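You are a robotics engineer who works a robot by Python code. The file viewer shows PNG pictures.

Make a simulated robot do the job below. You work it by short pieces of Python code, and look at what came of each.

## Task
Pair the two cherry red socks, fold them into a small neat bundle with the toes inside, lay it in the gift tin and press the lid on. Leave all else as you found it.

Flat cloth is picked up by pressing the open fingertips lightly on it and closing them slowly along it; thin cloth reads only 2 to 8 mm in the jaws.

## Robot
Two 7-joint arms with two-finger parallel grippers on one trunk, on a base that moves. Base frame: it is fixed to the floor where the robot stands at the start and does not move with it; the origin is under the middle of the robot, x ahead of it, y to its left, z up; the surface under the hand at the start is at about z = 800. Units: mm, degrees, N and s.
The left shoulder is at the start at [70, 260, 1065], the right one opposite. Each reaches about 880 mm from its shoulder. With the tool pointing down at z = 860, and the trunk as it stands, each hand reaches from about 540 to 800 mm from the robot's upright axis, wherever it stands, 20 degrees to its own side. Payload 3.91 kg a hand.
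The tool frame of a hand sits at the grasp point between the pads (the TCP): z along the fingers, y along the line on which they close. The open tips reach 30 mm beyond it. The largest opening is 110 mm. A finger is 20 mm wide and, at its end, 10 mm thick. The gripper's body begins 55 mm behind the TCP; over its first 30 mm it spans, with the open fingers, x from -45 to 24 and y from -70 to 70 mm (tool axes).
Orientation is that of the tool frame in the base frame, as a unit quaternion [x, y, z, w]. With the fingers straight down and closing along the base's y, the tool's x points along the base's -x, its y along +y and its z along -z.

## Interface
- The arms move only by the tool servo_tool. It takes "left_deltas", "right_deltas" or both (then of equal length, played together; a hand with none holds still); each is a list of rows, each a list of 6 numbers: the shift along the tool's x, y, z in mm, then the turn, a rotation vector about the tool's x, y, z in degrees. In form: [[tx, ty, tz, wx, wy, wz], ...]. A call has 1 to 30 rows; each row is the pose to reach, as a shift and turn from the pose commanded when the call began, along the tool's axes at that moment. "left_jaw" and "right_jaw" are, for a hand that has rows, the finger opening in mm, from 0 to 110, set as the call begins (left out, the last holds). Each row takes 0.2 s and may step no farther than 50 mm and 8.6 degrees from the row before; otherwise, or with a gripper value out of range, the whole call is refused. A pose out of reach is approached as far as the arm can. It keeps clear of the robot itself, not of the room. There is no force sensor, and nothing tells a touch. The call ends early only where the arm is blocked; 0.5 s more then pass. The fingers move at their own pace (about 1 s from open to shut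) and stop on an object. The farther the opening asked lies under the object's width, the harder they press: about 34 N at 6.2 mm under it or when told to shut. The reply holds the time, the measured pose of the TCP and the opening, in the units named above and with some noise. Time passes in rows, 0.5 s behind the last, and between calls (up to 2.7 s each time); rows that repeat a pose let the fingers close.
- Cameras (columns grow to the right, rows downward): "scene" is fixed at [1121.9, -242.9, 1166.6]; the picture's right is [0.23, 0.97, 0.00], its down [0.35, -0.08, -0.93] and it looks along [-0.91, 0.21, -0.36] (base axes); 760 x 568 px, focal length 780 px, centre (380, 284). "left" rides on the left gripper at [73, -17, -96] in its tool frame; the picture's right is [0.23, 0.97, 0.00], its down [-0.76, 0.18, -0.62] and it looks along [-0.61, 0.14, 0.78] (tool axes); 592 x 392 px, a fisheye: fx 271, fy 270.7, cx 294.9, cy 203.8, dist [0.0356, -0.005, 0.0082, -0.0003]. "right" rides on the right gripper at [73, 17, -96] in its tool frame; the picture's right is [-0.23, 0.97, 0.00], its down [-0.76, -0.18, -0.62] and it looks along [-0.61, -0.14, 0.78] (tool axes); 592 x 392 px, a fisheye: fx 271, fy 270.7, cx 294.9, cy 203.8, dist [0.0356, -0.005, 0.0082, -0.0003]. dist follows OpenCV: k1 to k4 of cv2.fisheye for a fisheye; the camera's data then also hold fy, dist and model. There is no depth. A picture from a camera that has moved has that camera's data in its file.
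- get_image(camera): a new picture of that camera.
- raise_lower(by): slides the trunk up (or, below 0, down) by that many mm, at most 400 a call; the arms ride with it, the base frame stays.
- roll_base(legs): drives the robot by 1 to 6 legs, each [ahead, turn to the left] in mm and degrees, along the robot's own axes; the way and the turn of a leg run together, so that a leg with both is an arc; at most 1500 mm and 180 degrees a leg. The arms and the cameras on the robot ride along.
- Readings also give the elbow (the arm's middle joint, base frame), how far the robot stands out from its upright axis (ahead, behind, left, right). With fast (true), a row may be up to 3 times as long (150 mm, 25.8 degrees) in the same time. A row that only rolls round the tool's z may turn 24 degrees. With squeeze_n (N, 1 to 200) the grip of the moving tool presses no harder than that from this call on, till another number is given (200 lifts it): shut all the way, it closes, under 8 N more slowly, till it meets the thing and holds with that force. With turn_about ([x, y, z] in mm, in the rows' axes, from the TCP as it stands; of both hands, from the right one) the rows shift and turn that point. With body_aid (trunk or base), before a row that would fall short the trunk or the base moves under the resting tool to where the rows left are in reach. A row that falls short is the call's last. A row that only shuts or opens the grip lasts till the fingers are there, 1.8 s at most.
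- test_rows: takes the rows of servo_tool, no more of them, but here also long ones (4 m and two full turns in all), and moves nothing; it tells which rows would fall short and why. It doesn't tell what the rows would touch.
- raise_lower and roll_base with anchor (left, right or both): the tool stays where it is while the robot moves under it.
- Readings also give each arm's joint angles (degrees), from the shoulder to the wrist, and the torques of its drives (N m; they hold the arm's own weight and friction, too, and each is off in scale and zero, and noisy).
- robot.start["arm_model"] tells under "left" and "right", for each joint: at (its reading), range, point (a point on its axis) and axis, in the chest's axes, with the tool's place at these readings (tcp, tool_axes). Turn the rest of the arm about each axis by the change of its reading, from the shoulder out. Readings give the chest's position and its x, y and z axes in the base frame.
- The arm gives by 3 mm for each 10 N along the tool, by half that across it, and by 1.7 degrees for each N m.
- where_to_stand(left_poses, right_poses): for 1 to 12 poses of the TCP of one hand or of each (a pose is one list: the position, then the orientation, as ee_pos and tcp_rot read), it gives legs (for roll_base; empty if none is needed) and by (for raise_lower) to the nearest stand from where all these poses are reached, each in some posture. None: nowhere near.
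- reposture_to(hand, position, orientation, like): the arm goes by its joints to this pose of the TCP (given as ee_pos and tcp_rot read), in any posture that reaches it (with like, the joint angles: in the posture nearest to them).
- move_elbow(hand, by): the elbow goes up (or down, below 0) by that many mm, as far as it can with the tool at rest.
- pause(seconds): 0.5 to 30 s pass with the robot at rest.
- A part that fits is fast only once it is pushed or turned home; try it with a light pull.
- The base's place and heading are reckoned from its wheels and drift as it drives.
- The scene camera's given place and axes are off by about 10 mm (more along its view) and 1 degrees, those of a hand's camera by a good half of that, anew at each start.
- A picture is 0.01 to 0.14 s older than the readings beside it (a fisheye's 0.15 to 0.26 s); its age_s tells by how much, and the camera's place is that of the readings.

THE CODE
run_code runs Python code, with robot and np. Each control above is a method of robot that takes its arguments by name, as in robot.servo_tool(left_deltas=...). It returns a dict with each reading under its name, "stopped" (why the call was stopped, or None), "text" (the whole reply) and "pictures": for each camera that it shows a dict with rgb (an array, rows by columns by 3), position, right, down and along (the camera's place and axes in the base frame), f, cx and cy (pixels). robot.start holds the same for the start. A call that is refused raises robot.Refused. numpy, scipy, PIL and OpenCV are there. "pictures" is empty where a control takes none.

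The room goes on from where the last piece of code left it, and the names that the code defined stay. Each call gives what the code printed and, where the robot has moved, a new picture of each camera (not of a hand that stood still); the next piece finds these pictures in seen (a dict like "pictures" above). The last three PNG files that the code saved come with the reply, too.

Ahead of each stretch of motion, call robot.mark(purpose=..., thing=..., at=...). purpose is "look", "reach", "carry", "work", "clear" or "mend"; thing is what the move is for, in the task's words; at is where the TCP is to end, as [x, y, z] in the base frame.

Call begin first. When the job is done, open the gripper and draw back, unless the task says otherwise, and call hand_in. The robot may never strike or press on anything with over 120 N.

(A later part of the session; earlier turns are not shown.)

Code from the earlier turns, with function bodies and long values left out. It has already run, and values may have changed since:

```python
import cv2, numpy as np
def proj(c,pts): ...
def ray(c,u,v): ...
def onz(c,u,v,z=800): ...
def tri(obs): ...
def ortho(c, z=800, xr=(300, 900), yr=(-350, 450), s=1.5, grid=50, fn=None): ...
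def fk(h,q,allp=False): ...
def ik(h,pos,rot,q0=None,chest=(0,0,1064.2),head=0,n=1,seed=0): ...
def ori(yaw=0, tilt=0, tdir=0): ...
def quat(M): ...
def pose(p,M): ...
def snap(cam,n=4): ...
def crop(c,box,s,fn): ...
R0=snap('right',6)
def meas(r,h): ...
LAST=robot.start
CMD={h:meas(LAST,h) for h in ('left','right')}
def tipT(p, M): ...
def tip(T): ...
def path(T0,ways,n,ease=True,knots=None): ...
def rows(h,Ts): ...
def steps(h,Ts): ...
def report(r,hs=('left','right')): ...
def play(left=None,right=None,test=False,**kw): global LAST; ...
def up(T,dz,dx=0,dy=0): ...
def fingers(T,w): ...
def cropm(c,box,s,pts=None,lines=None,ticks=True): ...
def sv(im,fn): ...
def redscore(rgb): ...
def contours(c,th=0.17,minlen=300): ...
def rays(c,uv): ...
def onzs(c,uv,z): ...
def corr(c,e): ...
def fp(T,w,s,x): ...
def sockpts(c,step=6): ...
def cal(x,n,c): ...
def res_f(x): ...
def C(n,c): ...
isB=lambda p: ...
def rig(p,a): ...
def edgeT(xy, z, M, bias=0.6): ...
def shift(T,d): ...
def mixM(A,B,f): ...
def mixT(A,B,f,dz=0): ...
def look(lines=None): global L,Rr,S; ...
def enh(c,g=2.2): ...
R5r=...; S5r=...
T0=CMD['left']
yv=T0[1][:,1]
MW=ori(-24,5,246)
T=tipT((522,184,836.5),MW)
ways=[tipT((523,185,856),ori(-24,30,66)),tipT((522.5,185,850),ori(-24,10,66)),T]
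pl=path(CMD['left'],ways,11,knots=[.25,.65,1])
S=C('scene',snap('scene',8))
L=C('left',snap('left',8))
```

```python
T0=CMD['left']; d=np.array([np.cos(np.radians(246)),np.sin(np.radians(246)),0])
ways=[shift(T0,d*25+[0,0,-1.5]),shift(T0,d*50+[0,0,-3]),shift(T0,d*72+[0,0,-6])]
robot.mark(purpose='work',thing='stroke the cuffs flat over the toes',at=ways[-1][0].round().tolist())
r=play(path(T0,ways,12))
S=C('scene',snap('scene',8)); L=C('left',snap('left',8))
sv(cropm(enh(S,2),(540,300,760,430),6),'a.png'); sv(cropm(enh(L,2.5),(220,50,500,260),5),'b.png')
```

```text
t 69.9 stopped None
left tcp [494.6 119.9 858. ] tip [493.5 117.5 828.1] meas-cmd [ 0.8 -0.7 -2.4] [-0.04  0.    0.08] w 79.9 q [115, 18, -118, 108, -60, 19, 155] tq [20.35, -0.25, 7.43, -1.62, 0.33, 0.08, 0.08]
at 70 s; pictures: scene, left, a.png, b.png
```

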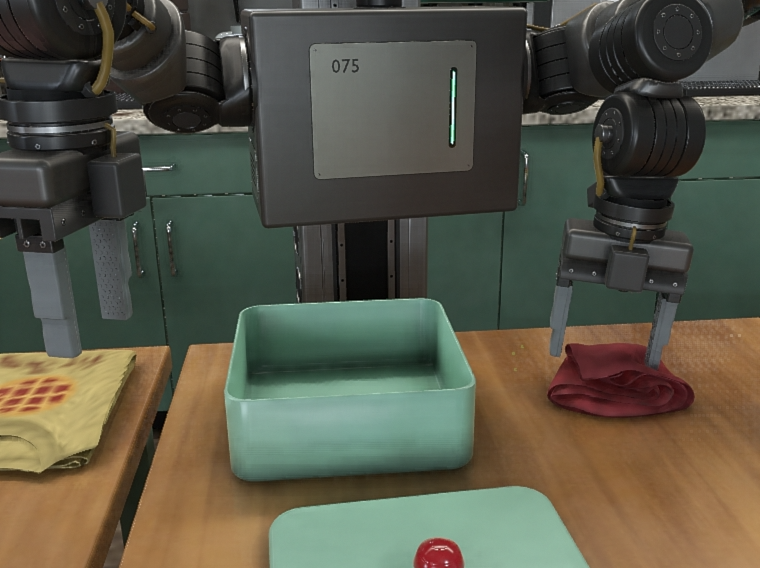

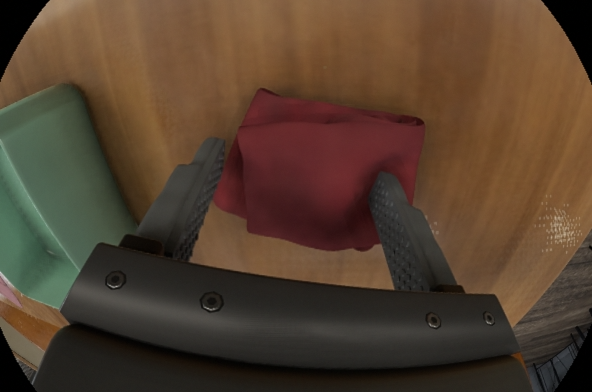

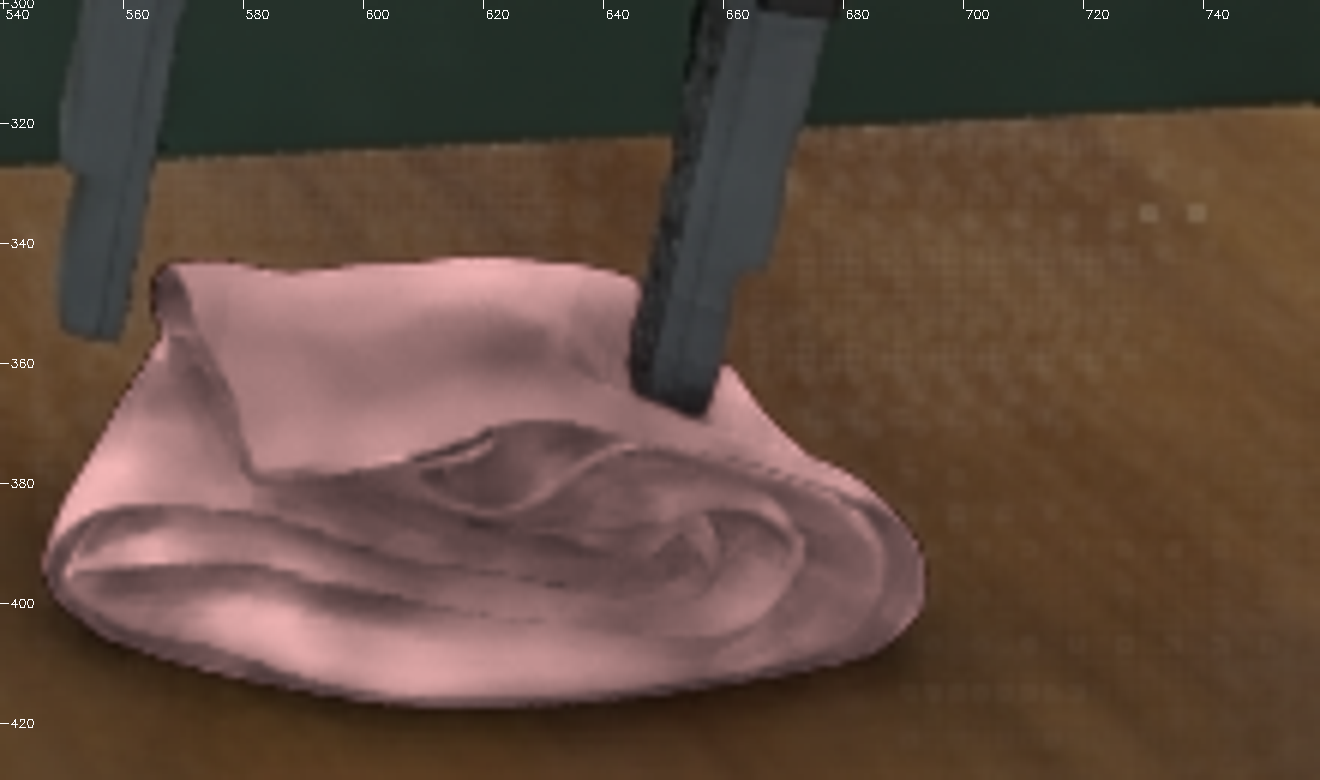

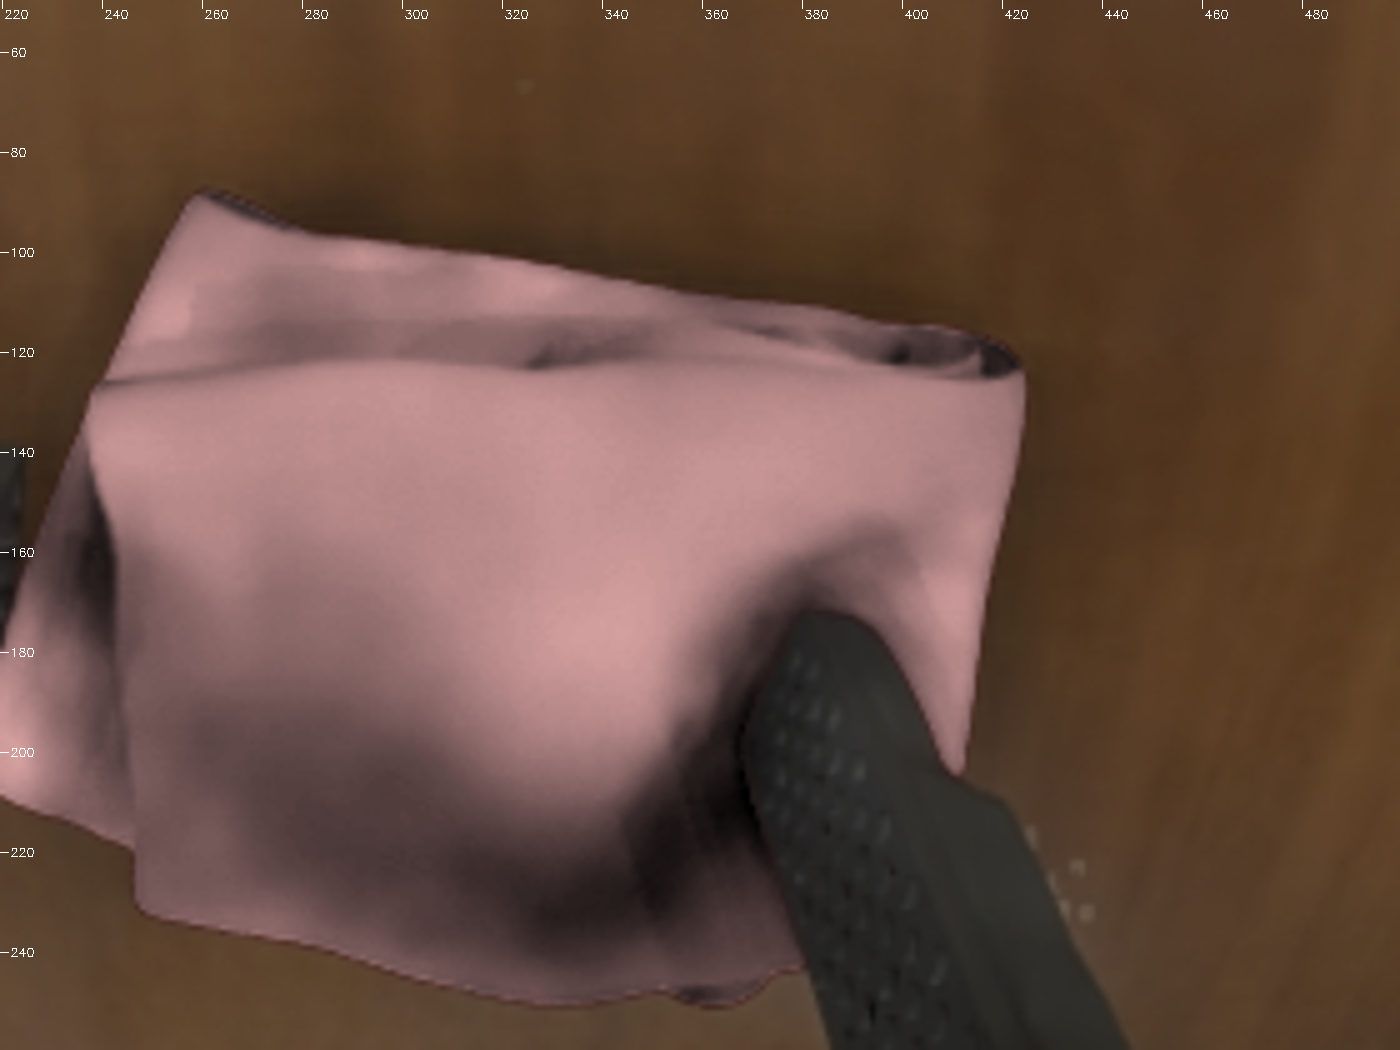

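```python
L8=L;S8=S
ortho(enh(L,2.5),z=818,xr=(420,590),yr=(20,220),s=5,grid=25,fn='a.png')
for a,b in (((547,394),(214,203)),((566,354),(258,89)),((581,379),(247,231)),((566,344),(238,127))):
    p,e=tri([(S,*a),(L,*b)]); print(a,b,p.round(),np.round(e[0],1))
print('fold2 outer',onz(S,693,396,811).round(),'heel',onz(S,610,417,802).round(),onz(S,650,415,802).round(),onz(S,680,409,802).round(),onz(S,570,410,802).round())
sv(cropm(enh(S,2),(540,330,700,425),9),'b.png')
```

```text
(547, 394) (214, 203) [517.  51. 812.] 0.6
(566, 354) (258, 89) [448. 102. 815.] 0.5
(581, 379) (247, 231) [528.  77. 830.] 0.3
(566, 344) (238, 127) [460.  94. 833.] 0.3
fold2 outer [551. 180. 811.] heel [554.  96. 802.] [559. 132. 802.] [556. 165. 802.] [534.  66. 802.]
at 70 s; pictures: a.png, b.png
```

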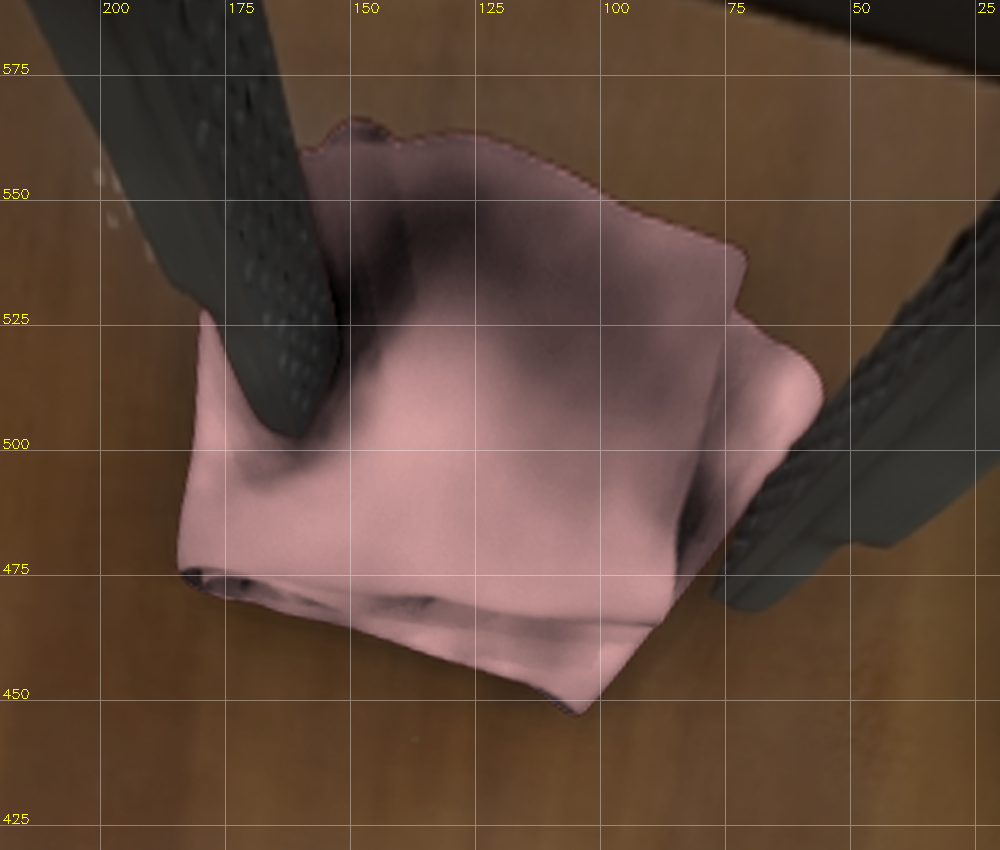

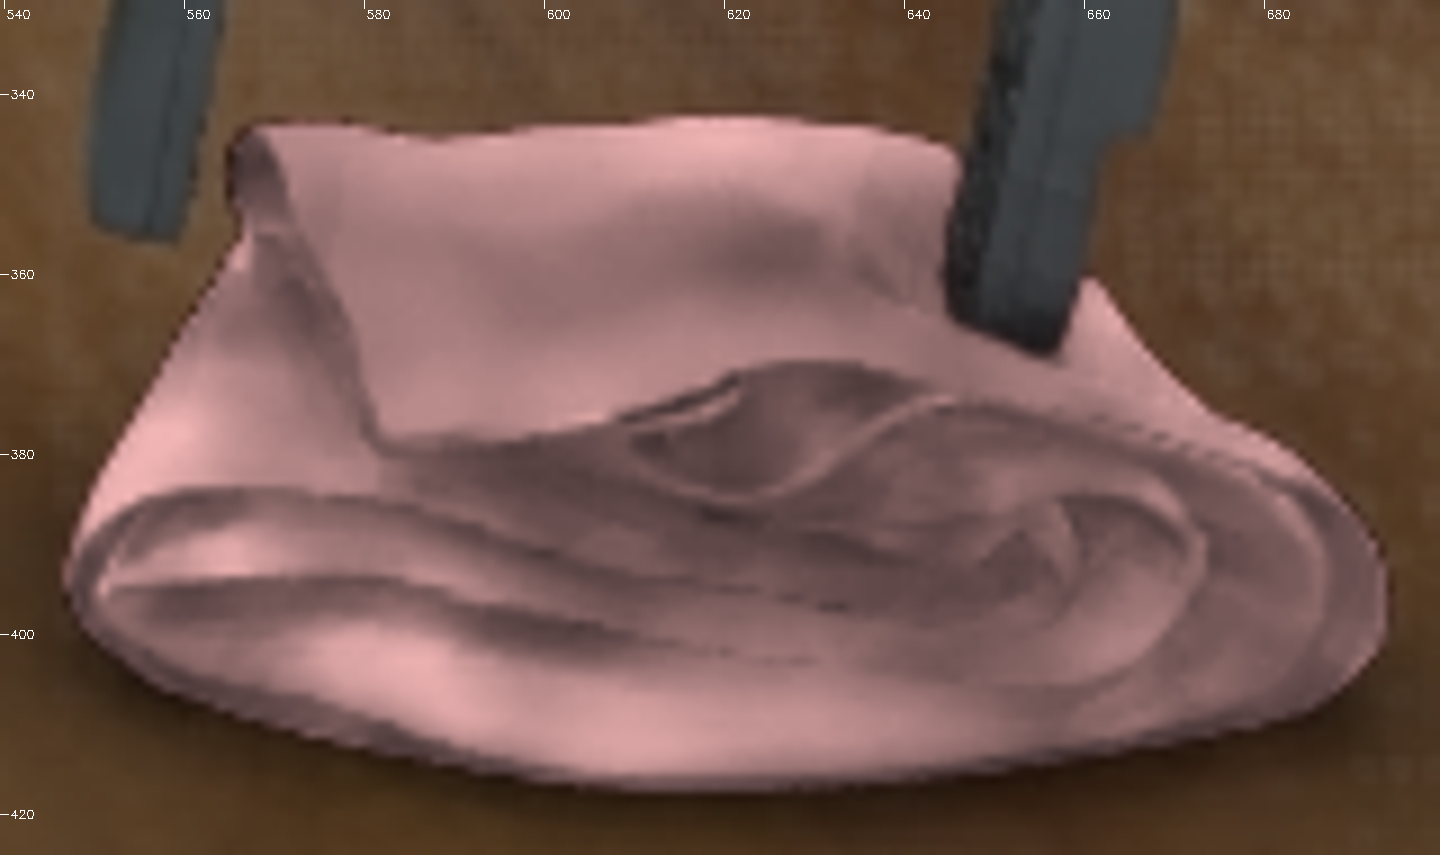

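```python
CMD['left']=mixT(CMD['left'],meas(LAST,'left'),.7)
MB=ori(-102)
T=tipT((511,140,850),MB)
ways=[up(CMD['left'],20),tipT((503,130,858),ori(-62)),T]
pl=path(CMD['left'],ways,15,knots=[.2,.58,1])
t=play(pl+[up(T,-49),up(T,60),tipT((495,-107,915),ori(-98)),tipT((495,-107,803),ori(-98))],test=True)
print(steps('left',pl))
robot.mark(purpose='reach',thing='sock bundle',at=T[0].round().tolist())
r=play(pl,left_jaw=110)
r9=r; L9r=snap('left',8); L=C('left',L9r); S=C('scene',snap('scene',8))
sv(cropm(enh(S,2),(520,290,720,430),6),'a.png'); ortho(enh(L,2.5),z=812,xr=(420,600),yr=(20,220),s=5,grid=25,fn='b.png')
```

```text
left steps (np.float64(247.6), np.float64(9.0))
every row is in reach
(np.float64(6.9), np.float64(9.0))
Traceback (most recent call last):
  File "code44", line 10, in <module>
    r=play(pl,left_jaw=110)
  File "code7", line 44, in play
    r=robot.servo_tool(**a,**kw); LAST=r
Refused: row 6 steps farther than a row can; nothing moved
at 70 s; pictures: scene
```

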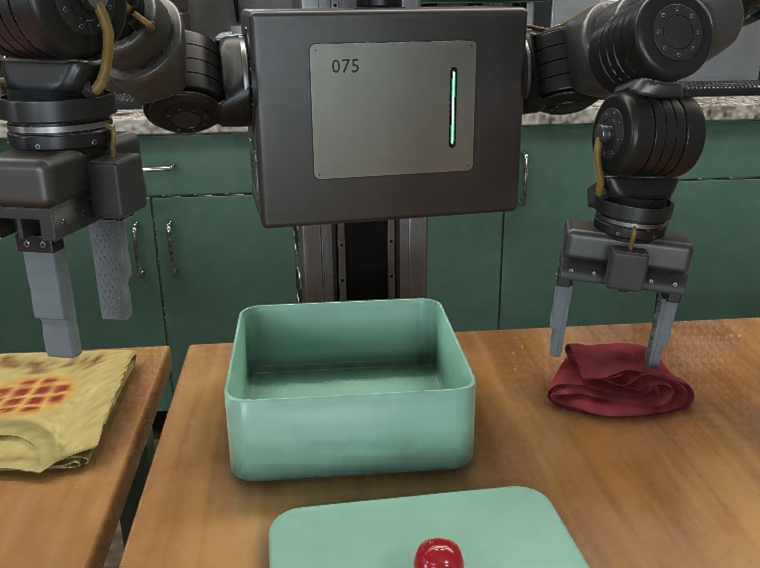

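```python
pl=path(CMD['left'],ways,18,knots=[.2,.58,1]); print(steps('left',pl))
robot.mark(purpose='reach',thing='sock bundle',at=T[0].round().tolist())
r=play(pl)
r9=r; L9r=snap('left',8); L=C('left',L9r); S=C('scene',snap('scene',8))
sv(cropm(enh(S,2),(520,290,720,430),6),'a.png'); ortho(enh(L,2.5),z=812,xr=(420,600),yr=(20,220),s=5,grid=25,fn='b.png')
```

```text
(np.float64(6.1), np.float64(7.5))
t 74.0 stopped None
left tcp [509.9 141.1 878.5] tip [509.9 141.1 848.5] meas-cmd [-1.1  1.1 -1.5] [-0.07  0.09 -0.18] w 79.9 q [123, 14, -127, 106, -55, 23, 77] tq [21.36, 0.56, 6.57, -2.62, -0.09, 0.14, -0.01]
at 74 s; pictures: scene, left, a.png, b.png
```

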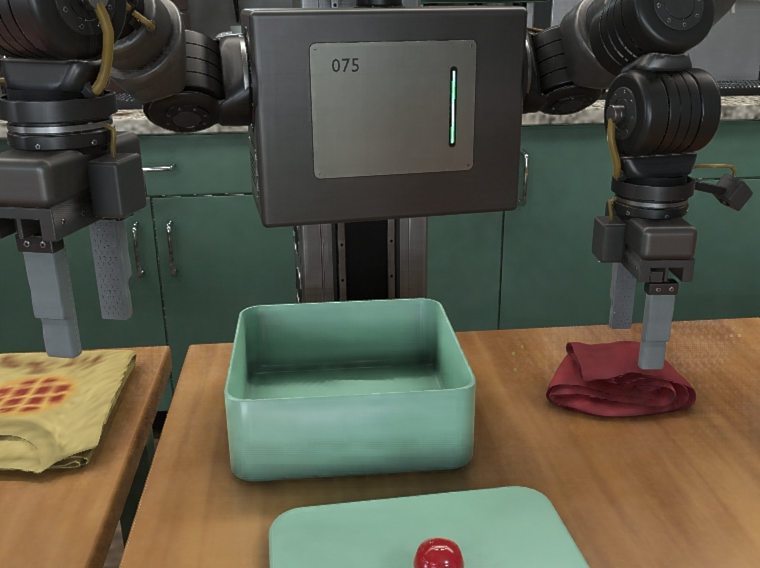

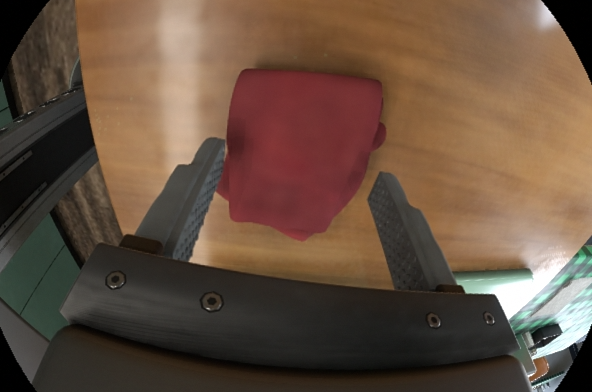

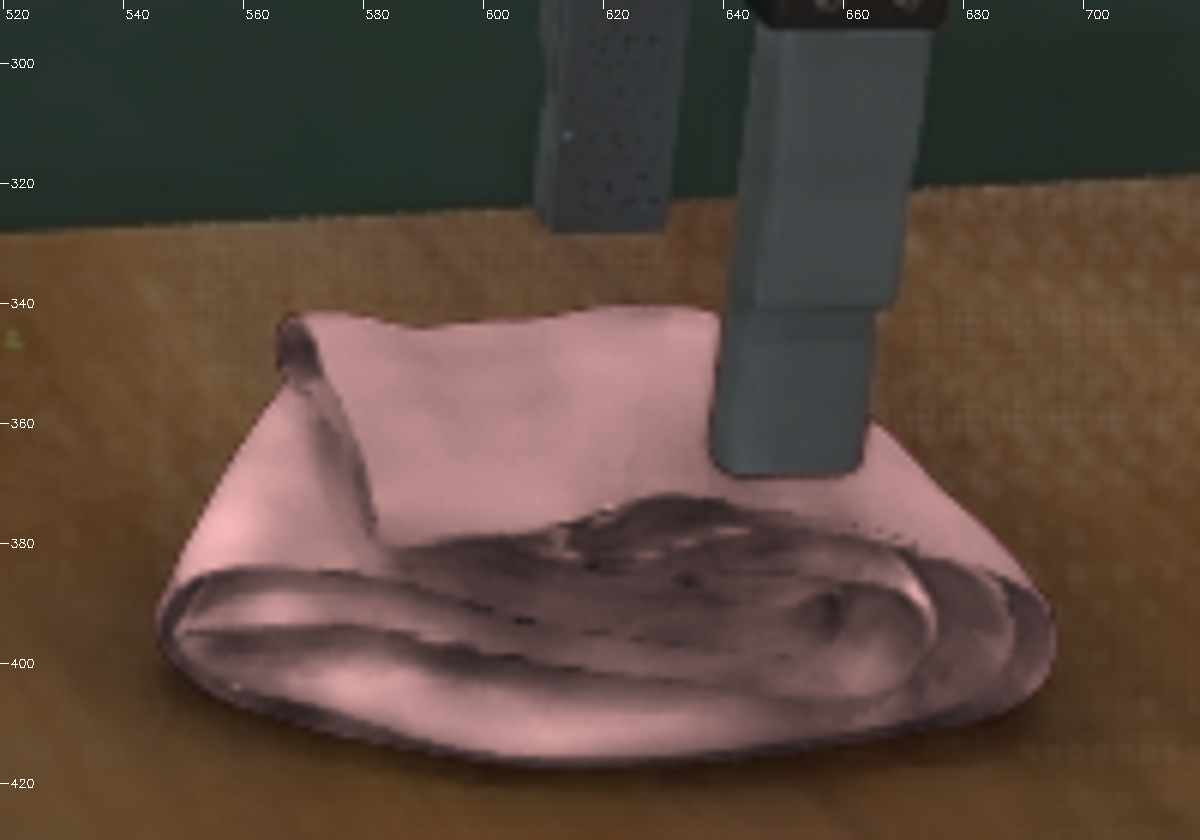

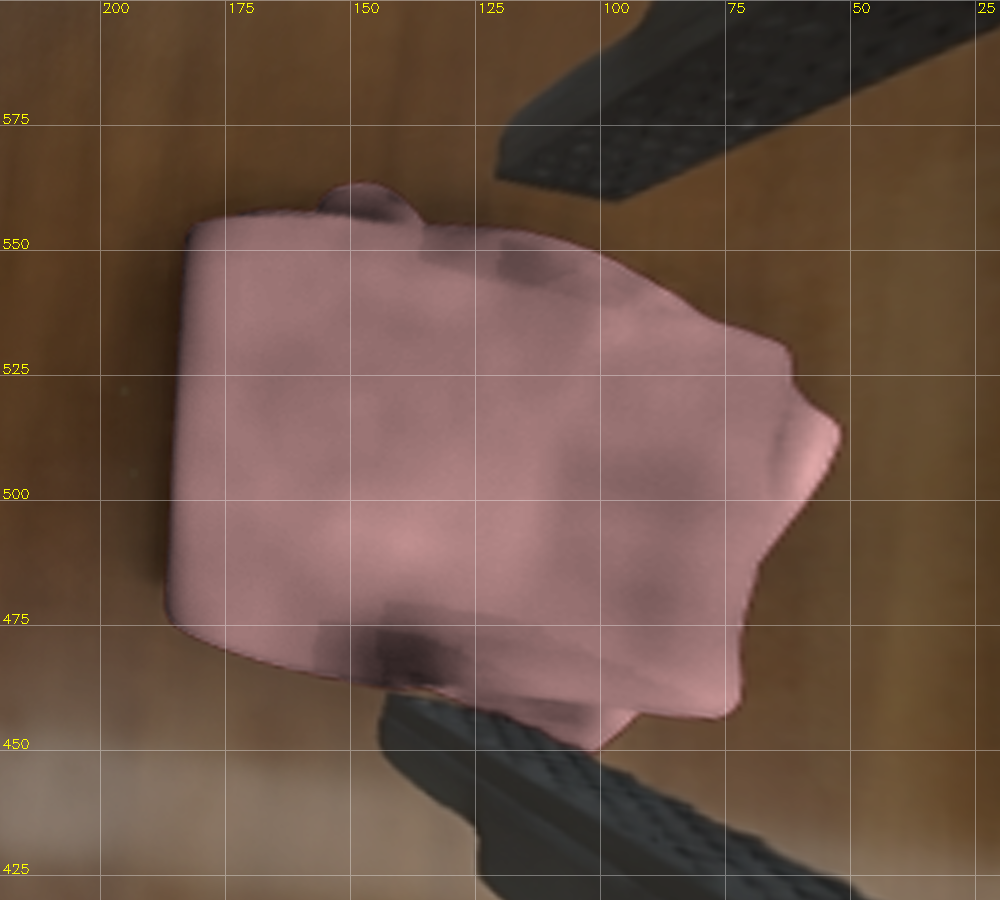

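```python
CMD['left']=mixT(CMD['left'],meas(r9,'left'),.7)
GB=tipT((510.5,139,801),MB)
robot.mark(purpose='reach',thing='sock bundle',at=GB[0].round().tolist())
r=play(path(CMD['left'],[up(GB,30),GB],8,knots=[.45,1]),left_jaw=110,squeeze_n=200)
L=C('left',snap('left',4)); sv(cropm(enh(L,2.5),(160,50,440,260),4),'c.png')
robot.mark(purpose='work',thing='sock bundle (grip gently)',at=GB[0].round().tolist())
r=play([GB],left_jaw=56,squeeze_n=4)
L=C('left',snap('left',6)); S=C('scene',snap('scene',6))
sv(cropm(enh(S,2),(520,290,720,430),6),'a.png'); sv(cropm(enh(L,2.5),(160,50,440,260),4),'b.png')
```

```text
t 76.0 stopped None
left tcp [510.9 136.6 831.4] tip [510.8 136.7 801.4] meas-cmd [ 0.4 -2.4  0.4] [ 0.18  0.14 -0.18] w 109.7 q [116, 14, -126, 105, -56, 17, 76] tq [21.04, 0.61, 6.67, -1.31, 0.08, -0.02, 0.1]
t 80.2 stopped None
left tcp [510.9 136.3 831.5] tip [511.  136.4 801.5] meas-cmd [ 0.4 -2.7  0.5] [ 0.14 -0.18 -0.09] w 55.3 q [116, 14, -126, 105, -56, 17, 76] tq [21.74, 0.44, 6.98, -1.62, -0.01, 0.01, 0.05]
at 80 s; pictures: scene, left, c.png, a.png, b.png
```

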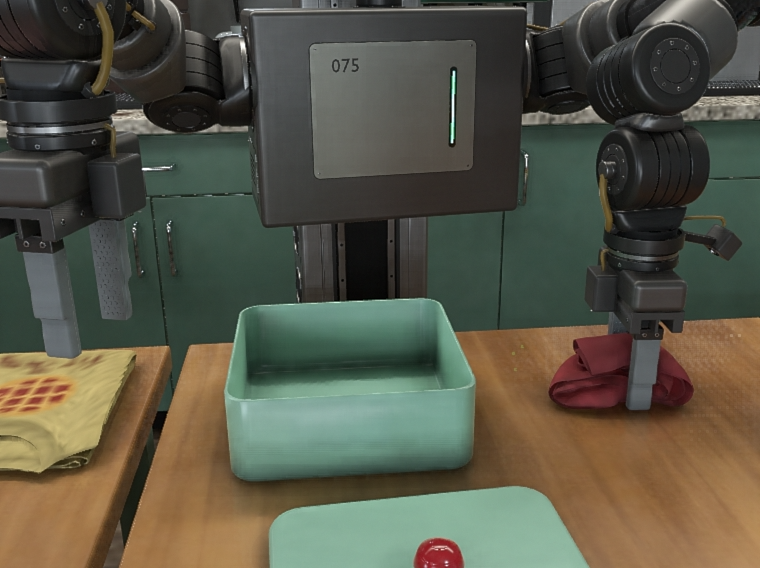

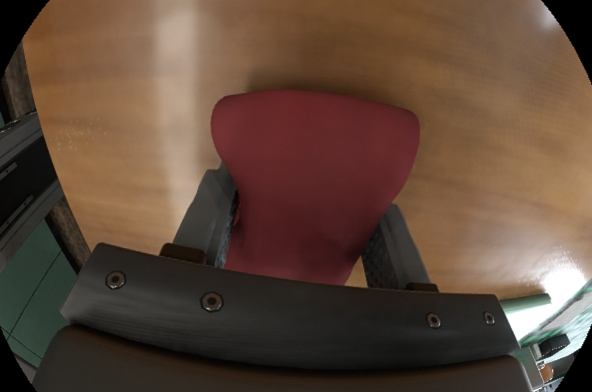

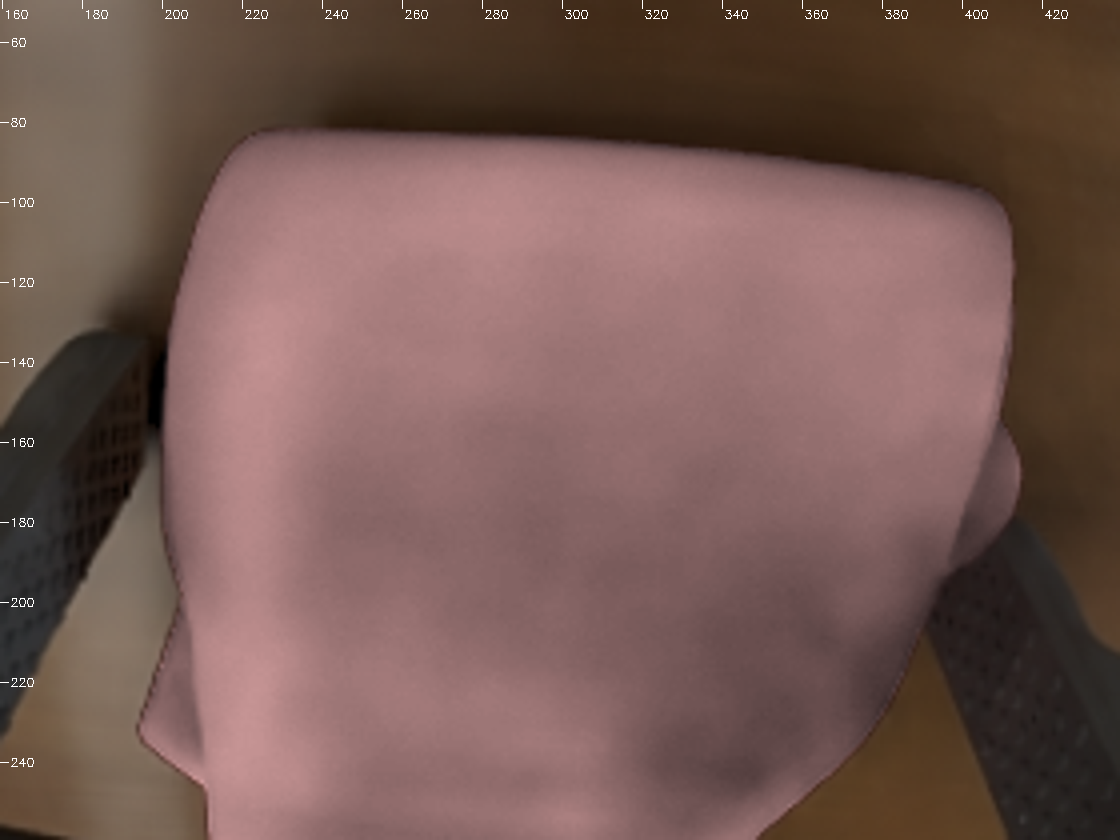

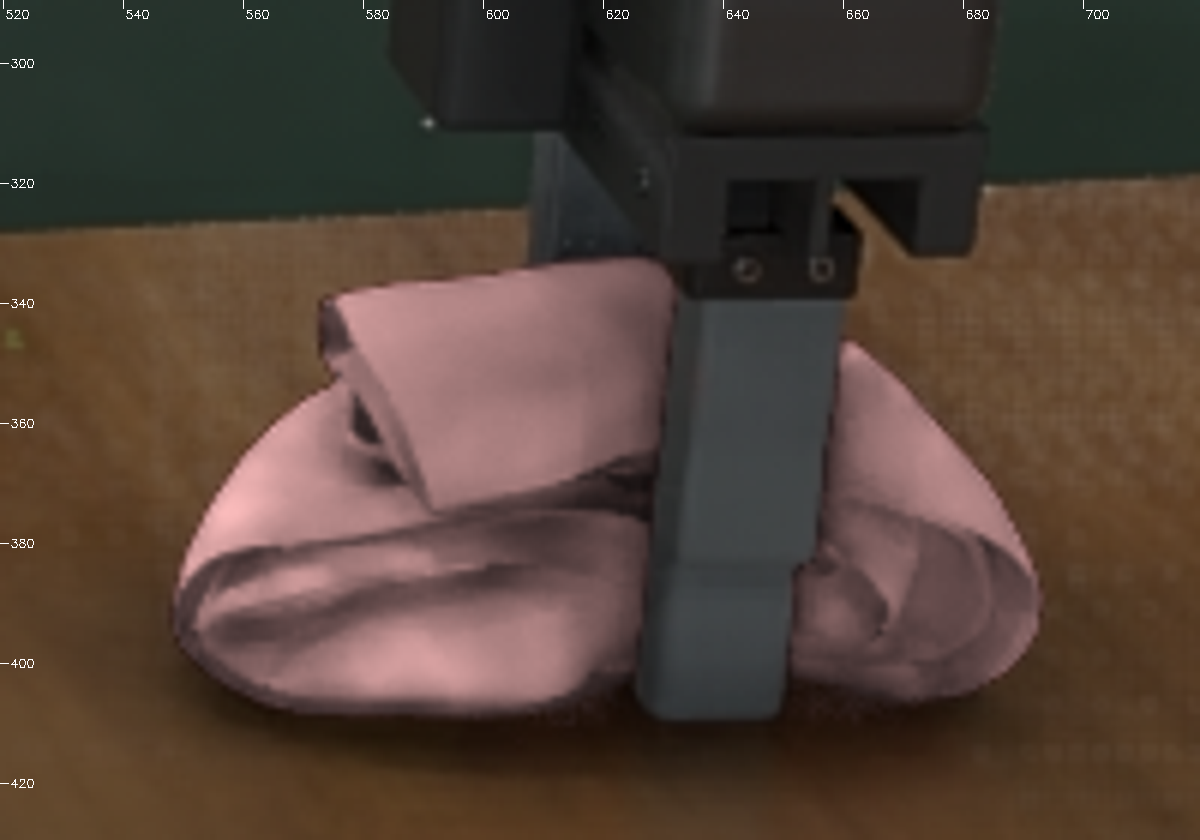

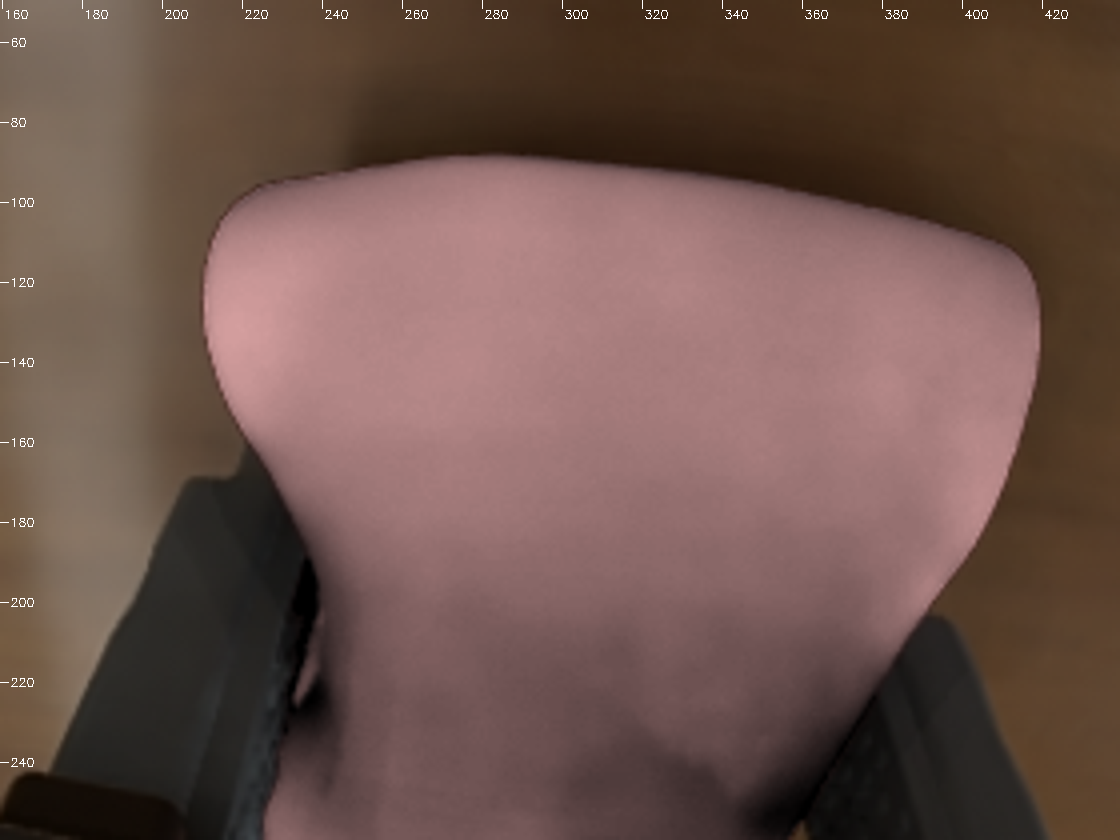

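```python
T=up(GB,25)
robot.mark(purpose='carry',thing='sock bundle to the gift tin',at=[495,-107,833])
r=play(path(CMD['left'],[T],6),left_jaw=50,squeeze_n=8)
L=C('left',snap('left',6)); S=C('scene',snap('scene',6))
sv(cropm(enh(S,2),(520,270,720,430),6),'a.png'); sv(cropm(enh(L,2.5),(160,50,440,260),4),'b.png')
```

```text
t 81.6 stopped None
left tcp [510.5 136.7 856.7] tip [510.6 136.7 826.7] meas-cmd [ 0.  -2.3  0.7] [-0.02 -0.16 -0.09] w 49.5 q [118, 15, -124, 105, -58, 20, 76] tq [21.49, -0.28, 6.85, -2.19, -0.07, 0.13, 0.0]
at 82 s; pictures: scene, left, a.png, b.png
```

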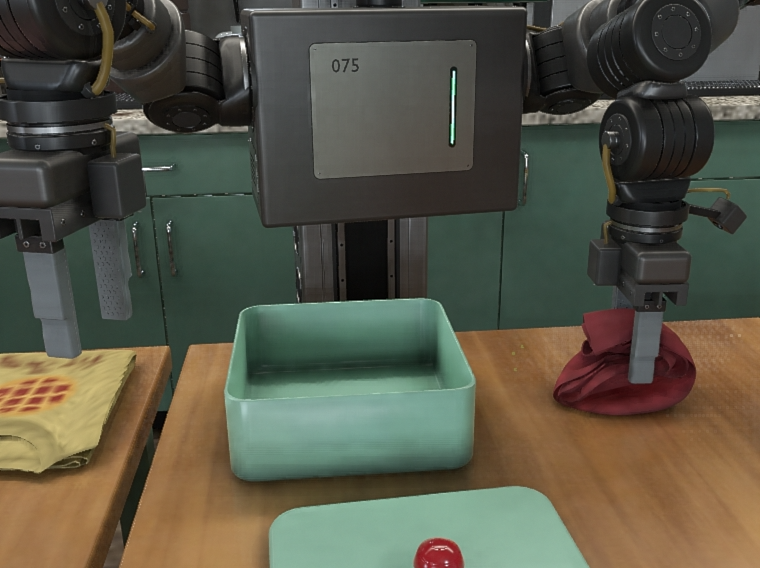

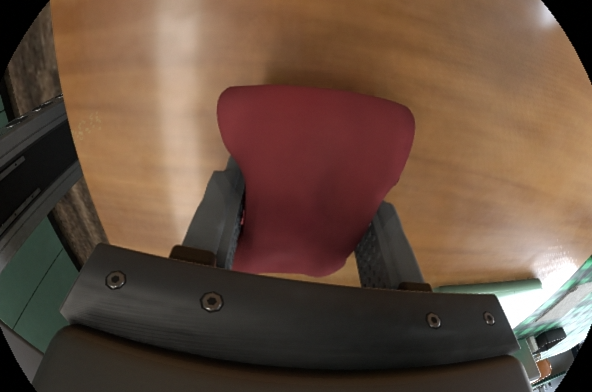

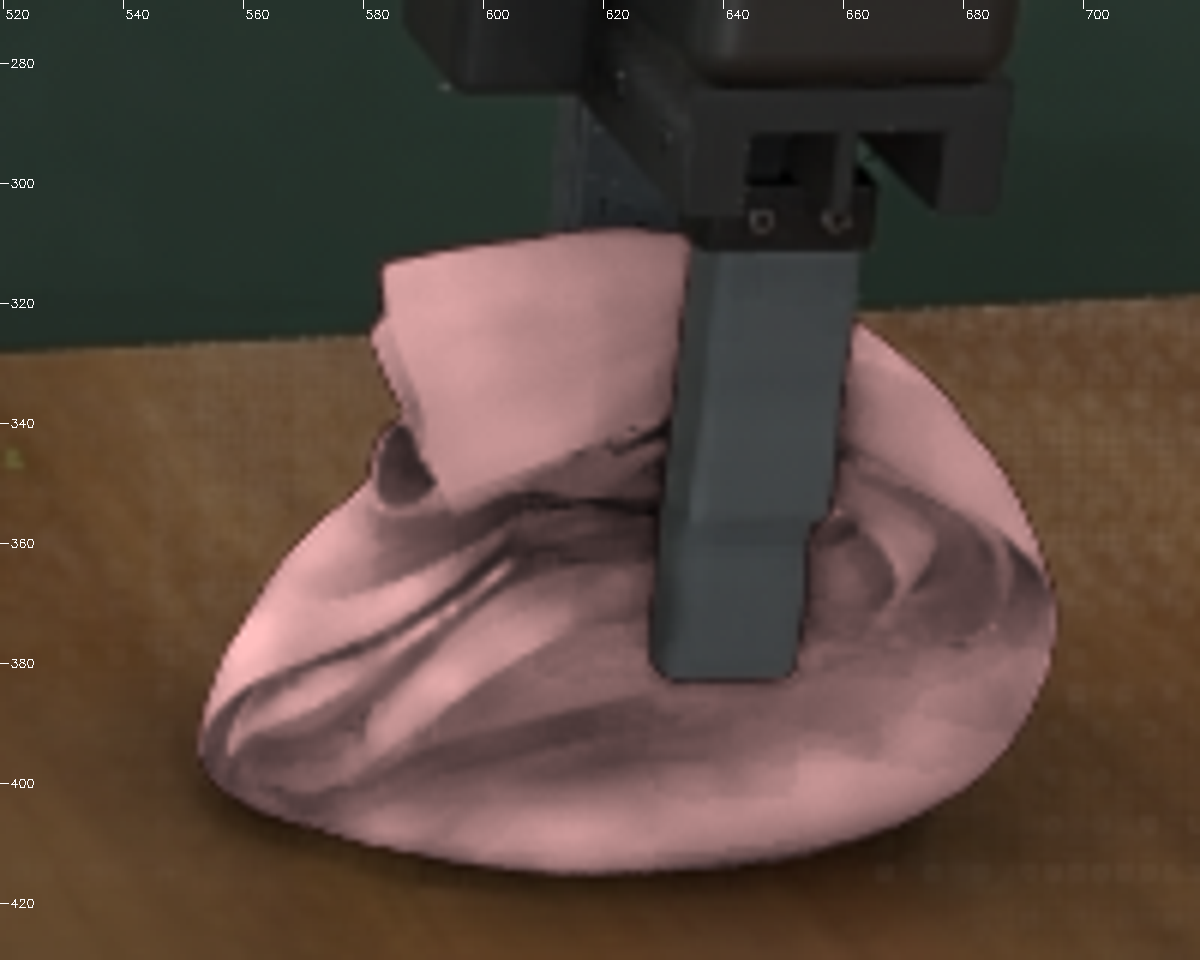

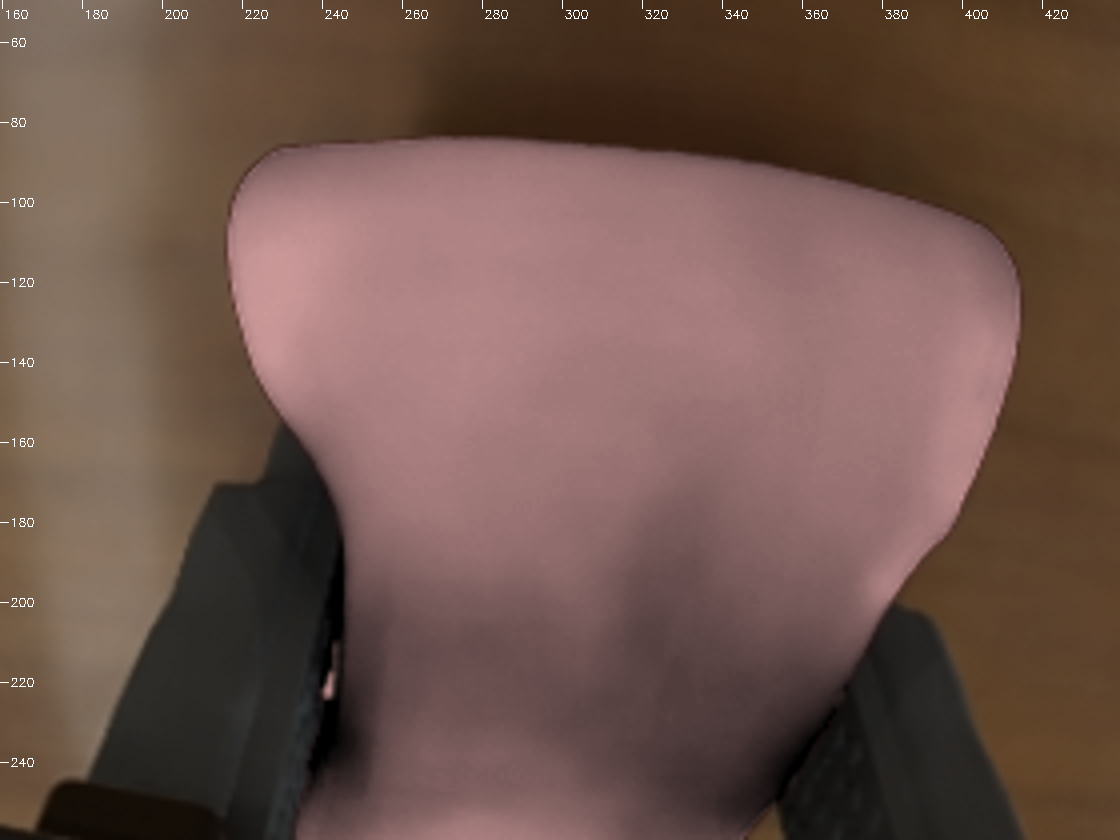

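```python
G2=tipT((510.5,137,802),MB)
robot.mark(purpose='mend',thing='sock bundle (grip all layers)',at=G2[0].round().tolist())
r=play(path(CMD['left'],[up(G2,5),G2],6,knots=[.7,1]))
S=C('scene',snap('scene',6)); sv(cropm(enh(S,2),(520,290,720,430),5),'c.png')
r=play([G2],left_jaw=0,squeeze_n=6)
L=C('left',snap('left',6)); S=C('scene',snap('scene',6))
sv(cropm(enh(S,2),(520,290,720,430),5),'a.png'); sv(cropm(enh(L,2.5),(160,50,440,260),4),'b.png')
```

```text
t 83.3 stopped None
left tcp [509.6 136.9 833.6] tip [509.6 136.9 803.6] meas-cmd [-0.9 -0.1  1.6] [ 0.    0.   -0.09] w 49.4 q [116, 14, -125, 105, -57, 17, 76] tq [19.31, -0.05, 5.94, -0.92, 0.07, 0.24, 0.03]
t 85.7 stopped None
left tcp [509.3 137.8 833.6] tip [509.2 137.9 803.6] meas-cmd [-1.2  0.8  1.6] [0.11 0.23 0.07] w 24.6 q [116, 14, -125, 105, -57, 17, 76] tq [19.67, -0.86, 5.92, -1.62, 0.16, -0.2, 0.08]
at 86 s; pictures: scene, left, c.png, a.png, b.png
```

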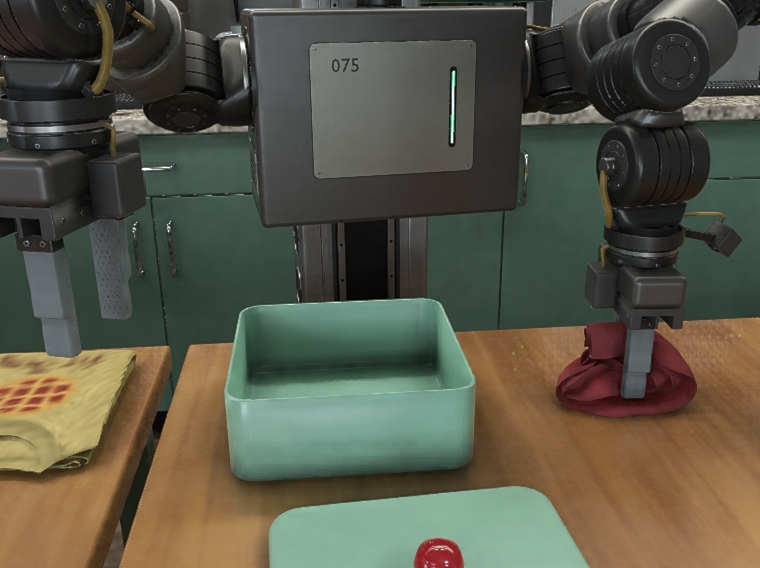

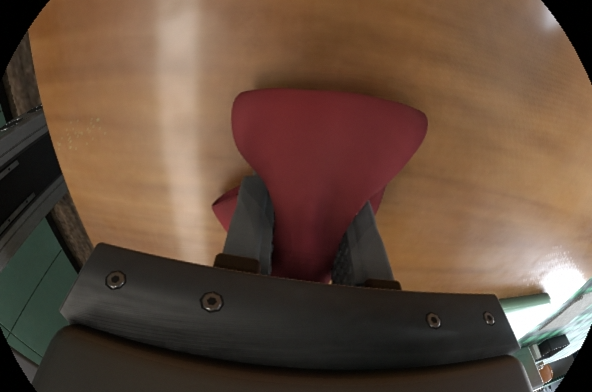

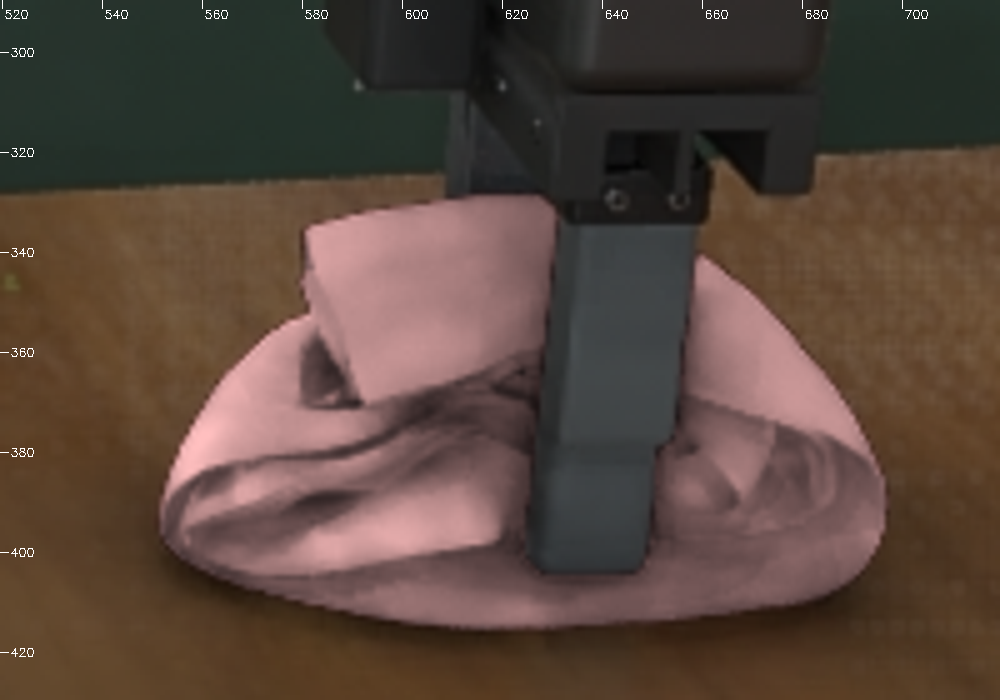

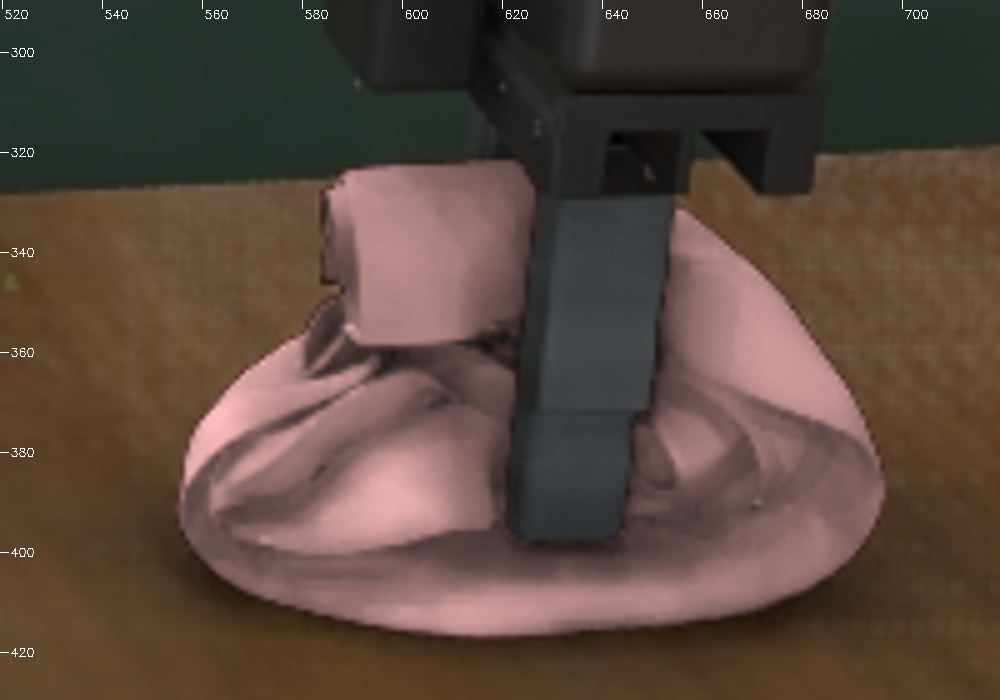

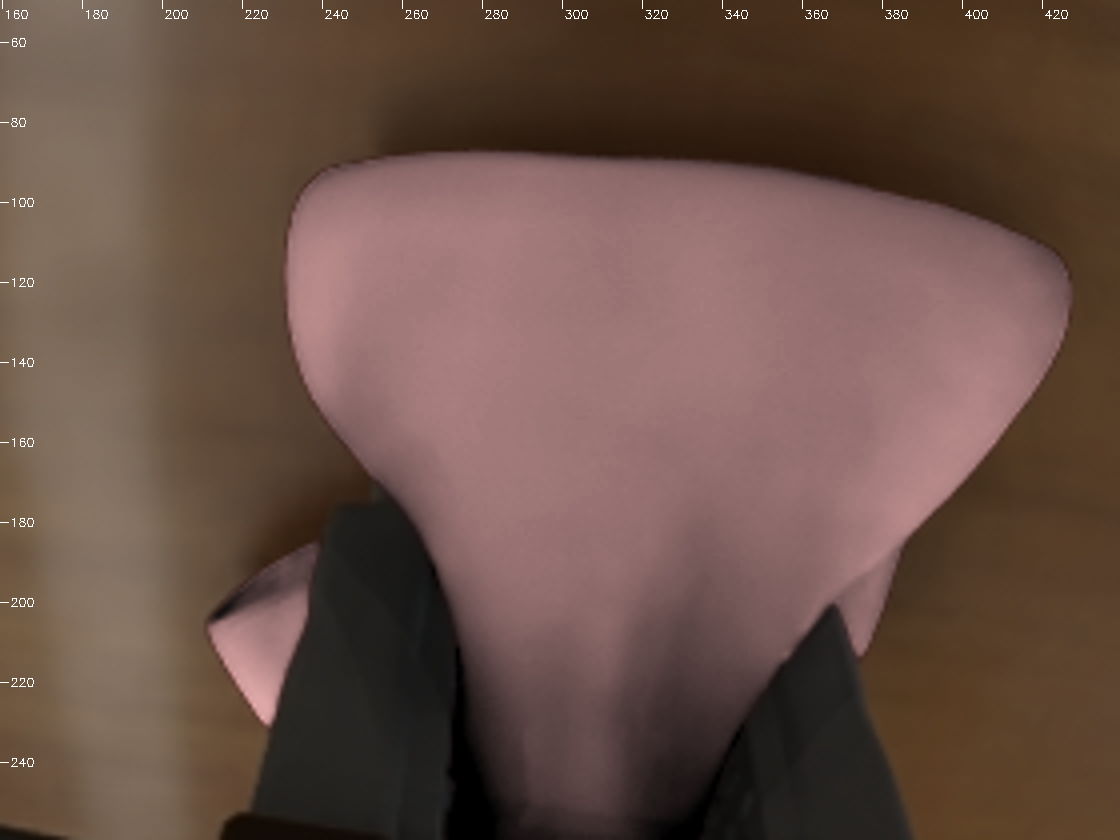

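```python
def rrect(cx,cy,yaw,a,b,rad,z,n=12,m=14):
    pts=[]
    cs=[(a/2-rad,b/2-rad),(-a/2+rad,b/2-rad),(-a/2+rad,-b/2+rad),(a/2-rad,-b/2+rad)]
    for i,(x,y) in enumerate(cs):
        th=np.radians(90*i+np.linspace(0,90,n)); arc=np.c_[x+rad*np.cos(th),y+rad*np.sin(th)]; pts.append(arc)
        x2,y2=cs[(i+1)%4]; e=np.array([x2+rad*np.cos(th[-1]),y2+rad*np.sin(th[-1])])
        pts.append(arc[-1]+(e-arc[-1])*np.linspace(0,1,m+2)[1:-1,None])
    p=np.vstack(pts); c,s=np.cos(np.radians(yaw)),np.sin(np.radians(yaw))
    return np.c_[cx+c*p[:,0]-s*p[:,1],cy+s*p[:,0]+c*p[:,1],np.full(len(p),z)]
Sx=C('scene',S5r)
ortho(Sx,z=870,xr=(370,630),yr=(-260,10),s=4,grid=25,fn='a.png')
ortho(C('right',R5r),z=870,xr=(370,630),yr=(-260,10),s=4,grid=25,fn='b.png')
ortho(C('right',R0),z=870,xr=(370,630),yr=(-260,10),s=4,grid=25,fn='c.png')
```

```text
at 86 s; pictures: a.png, b.png, c.png
```

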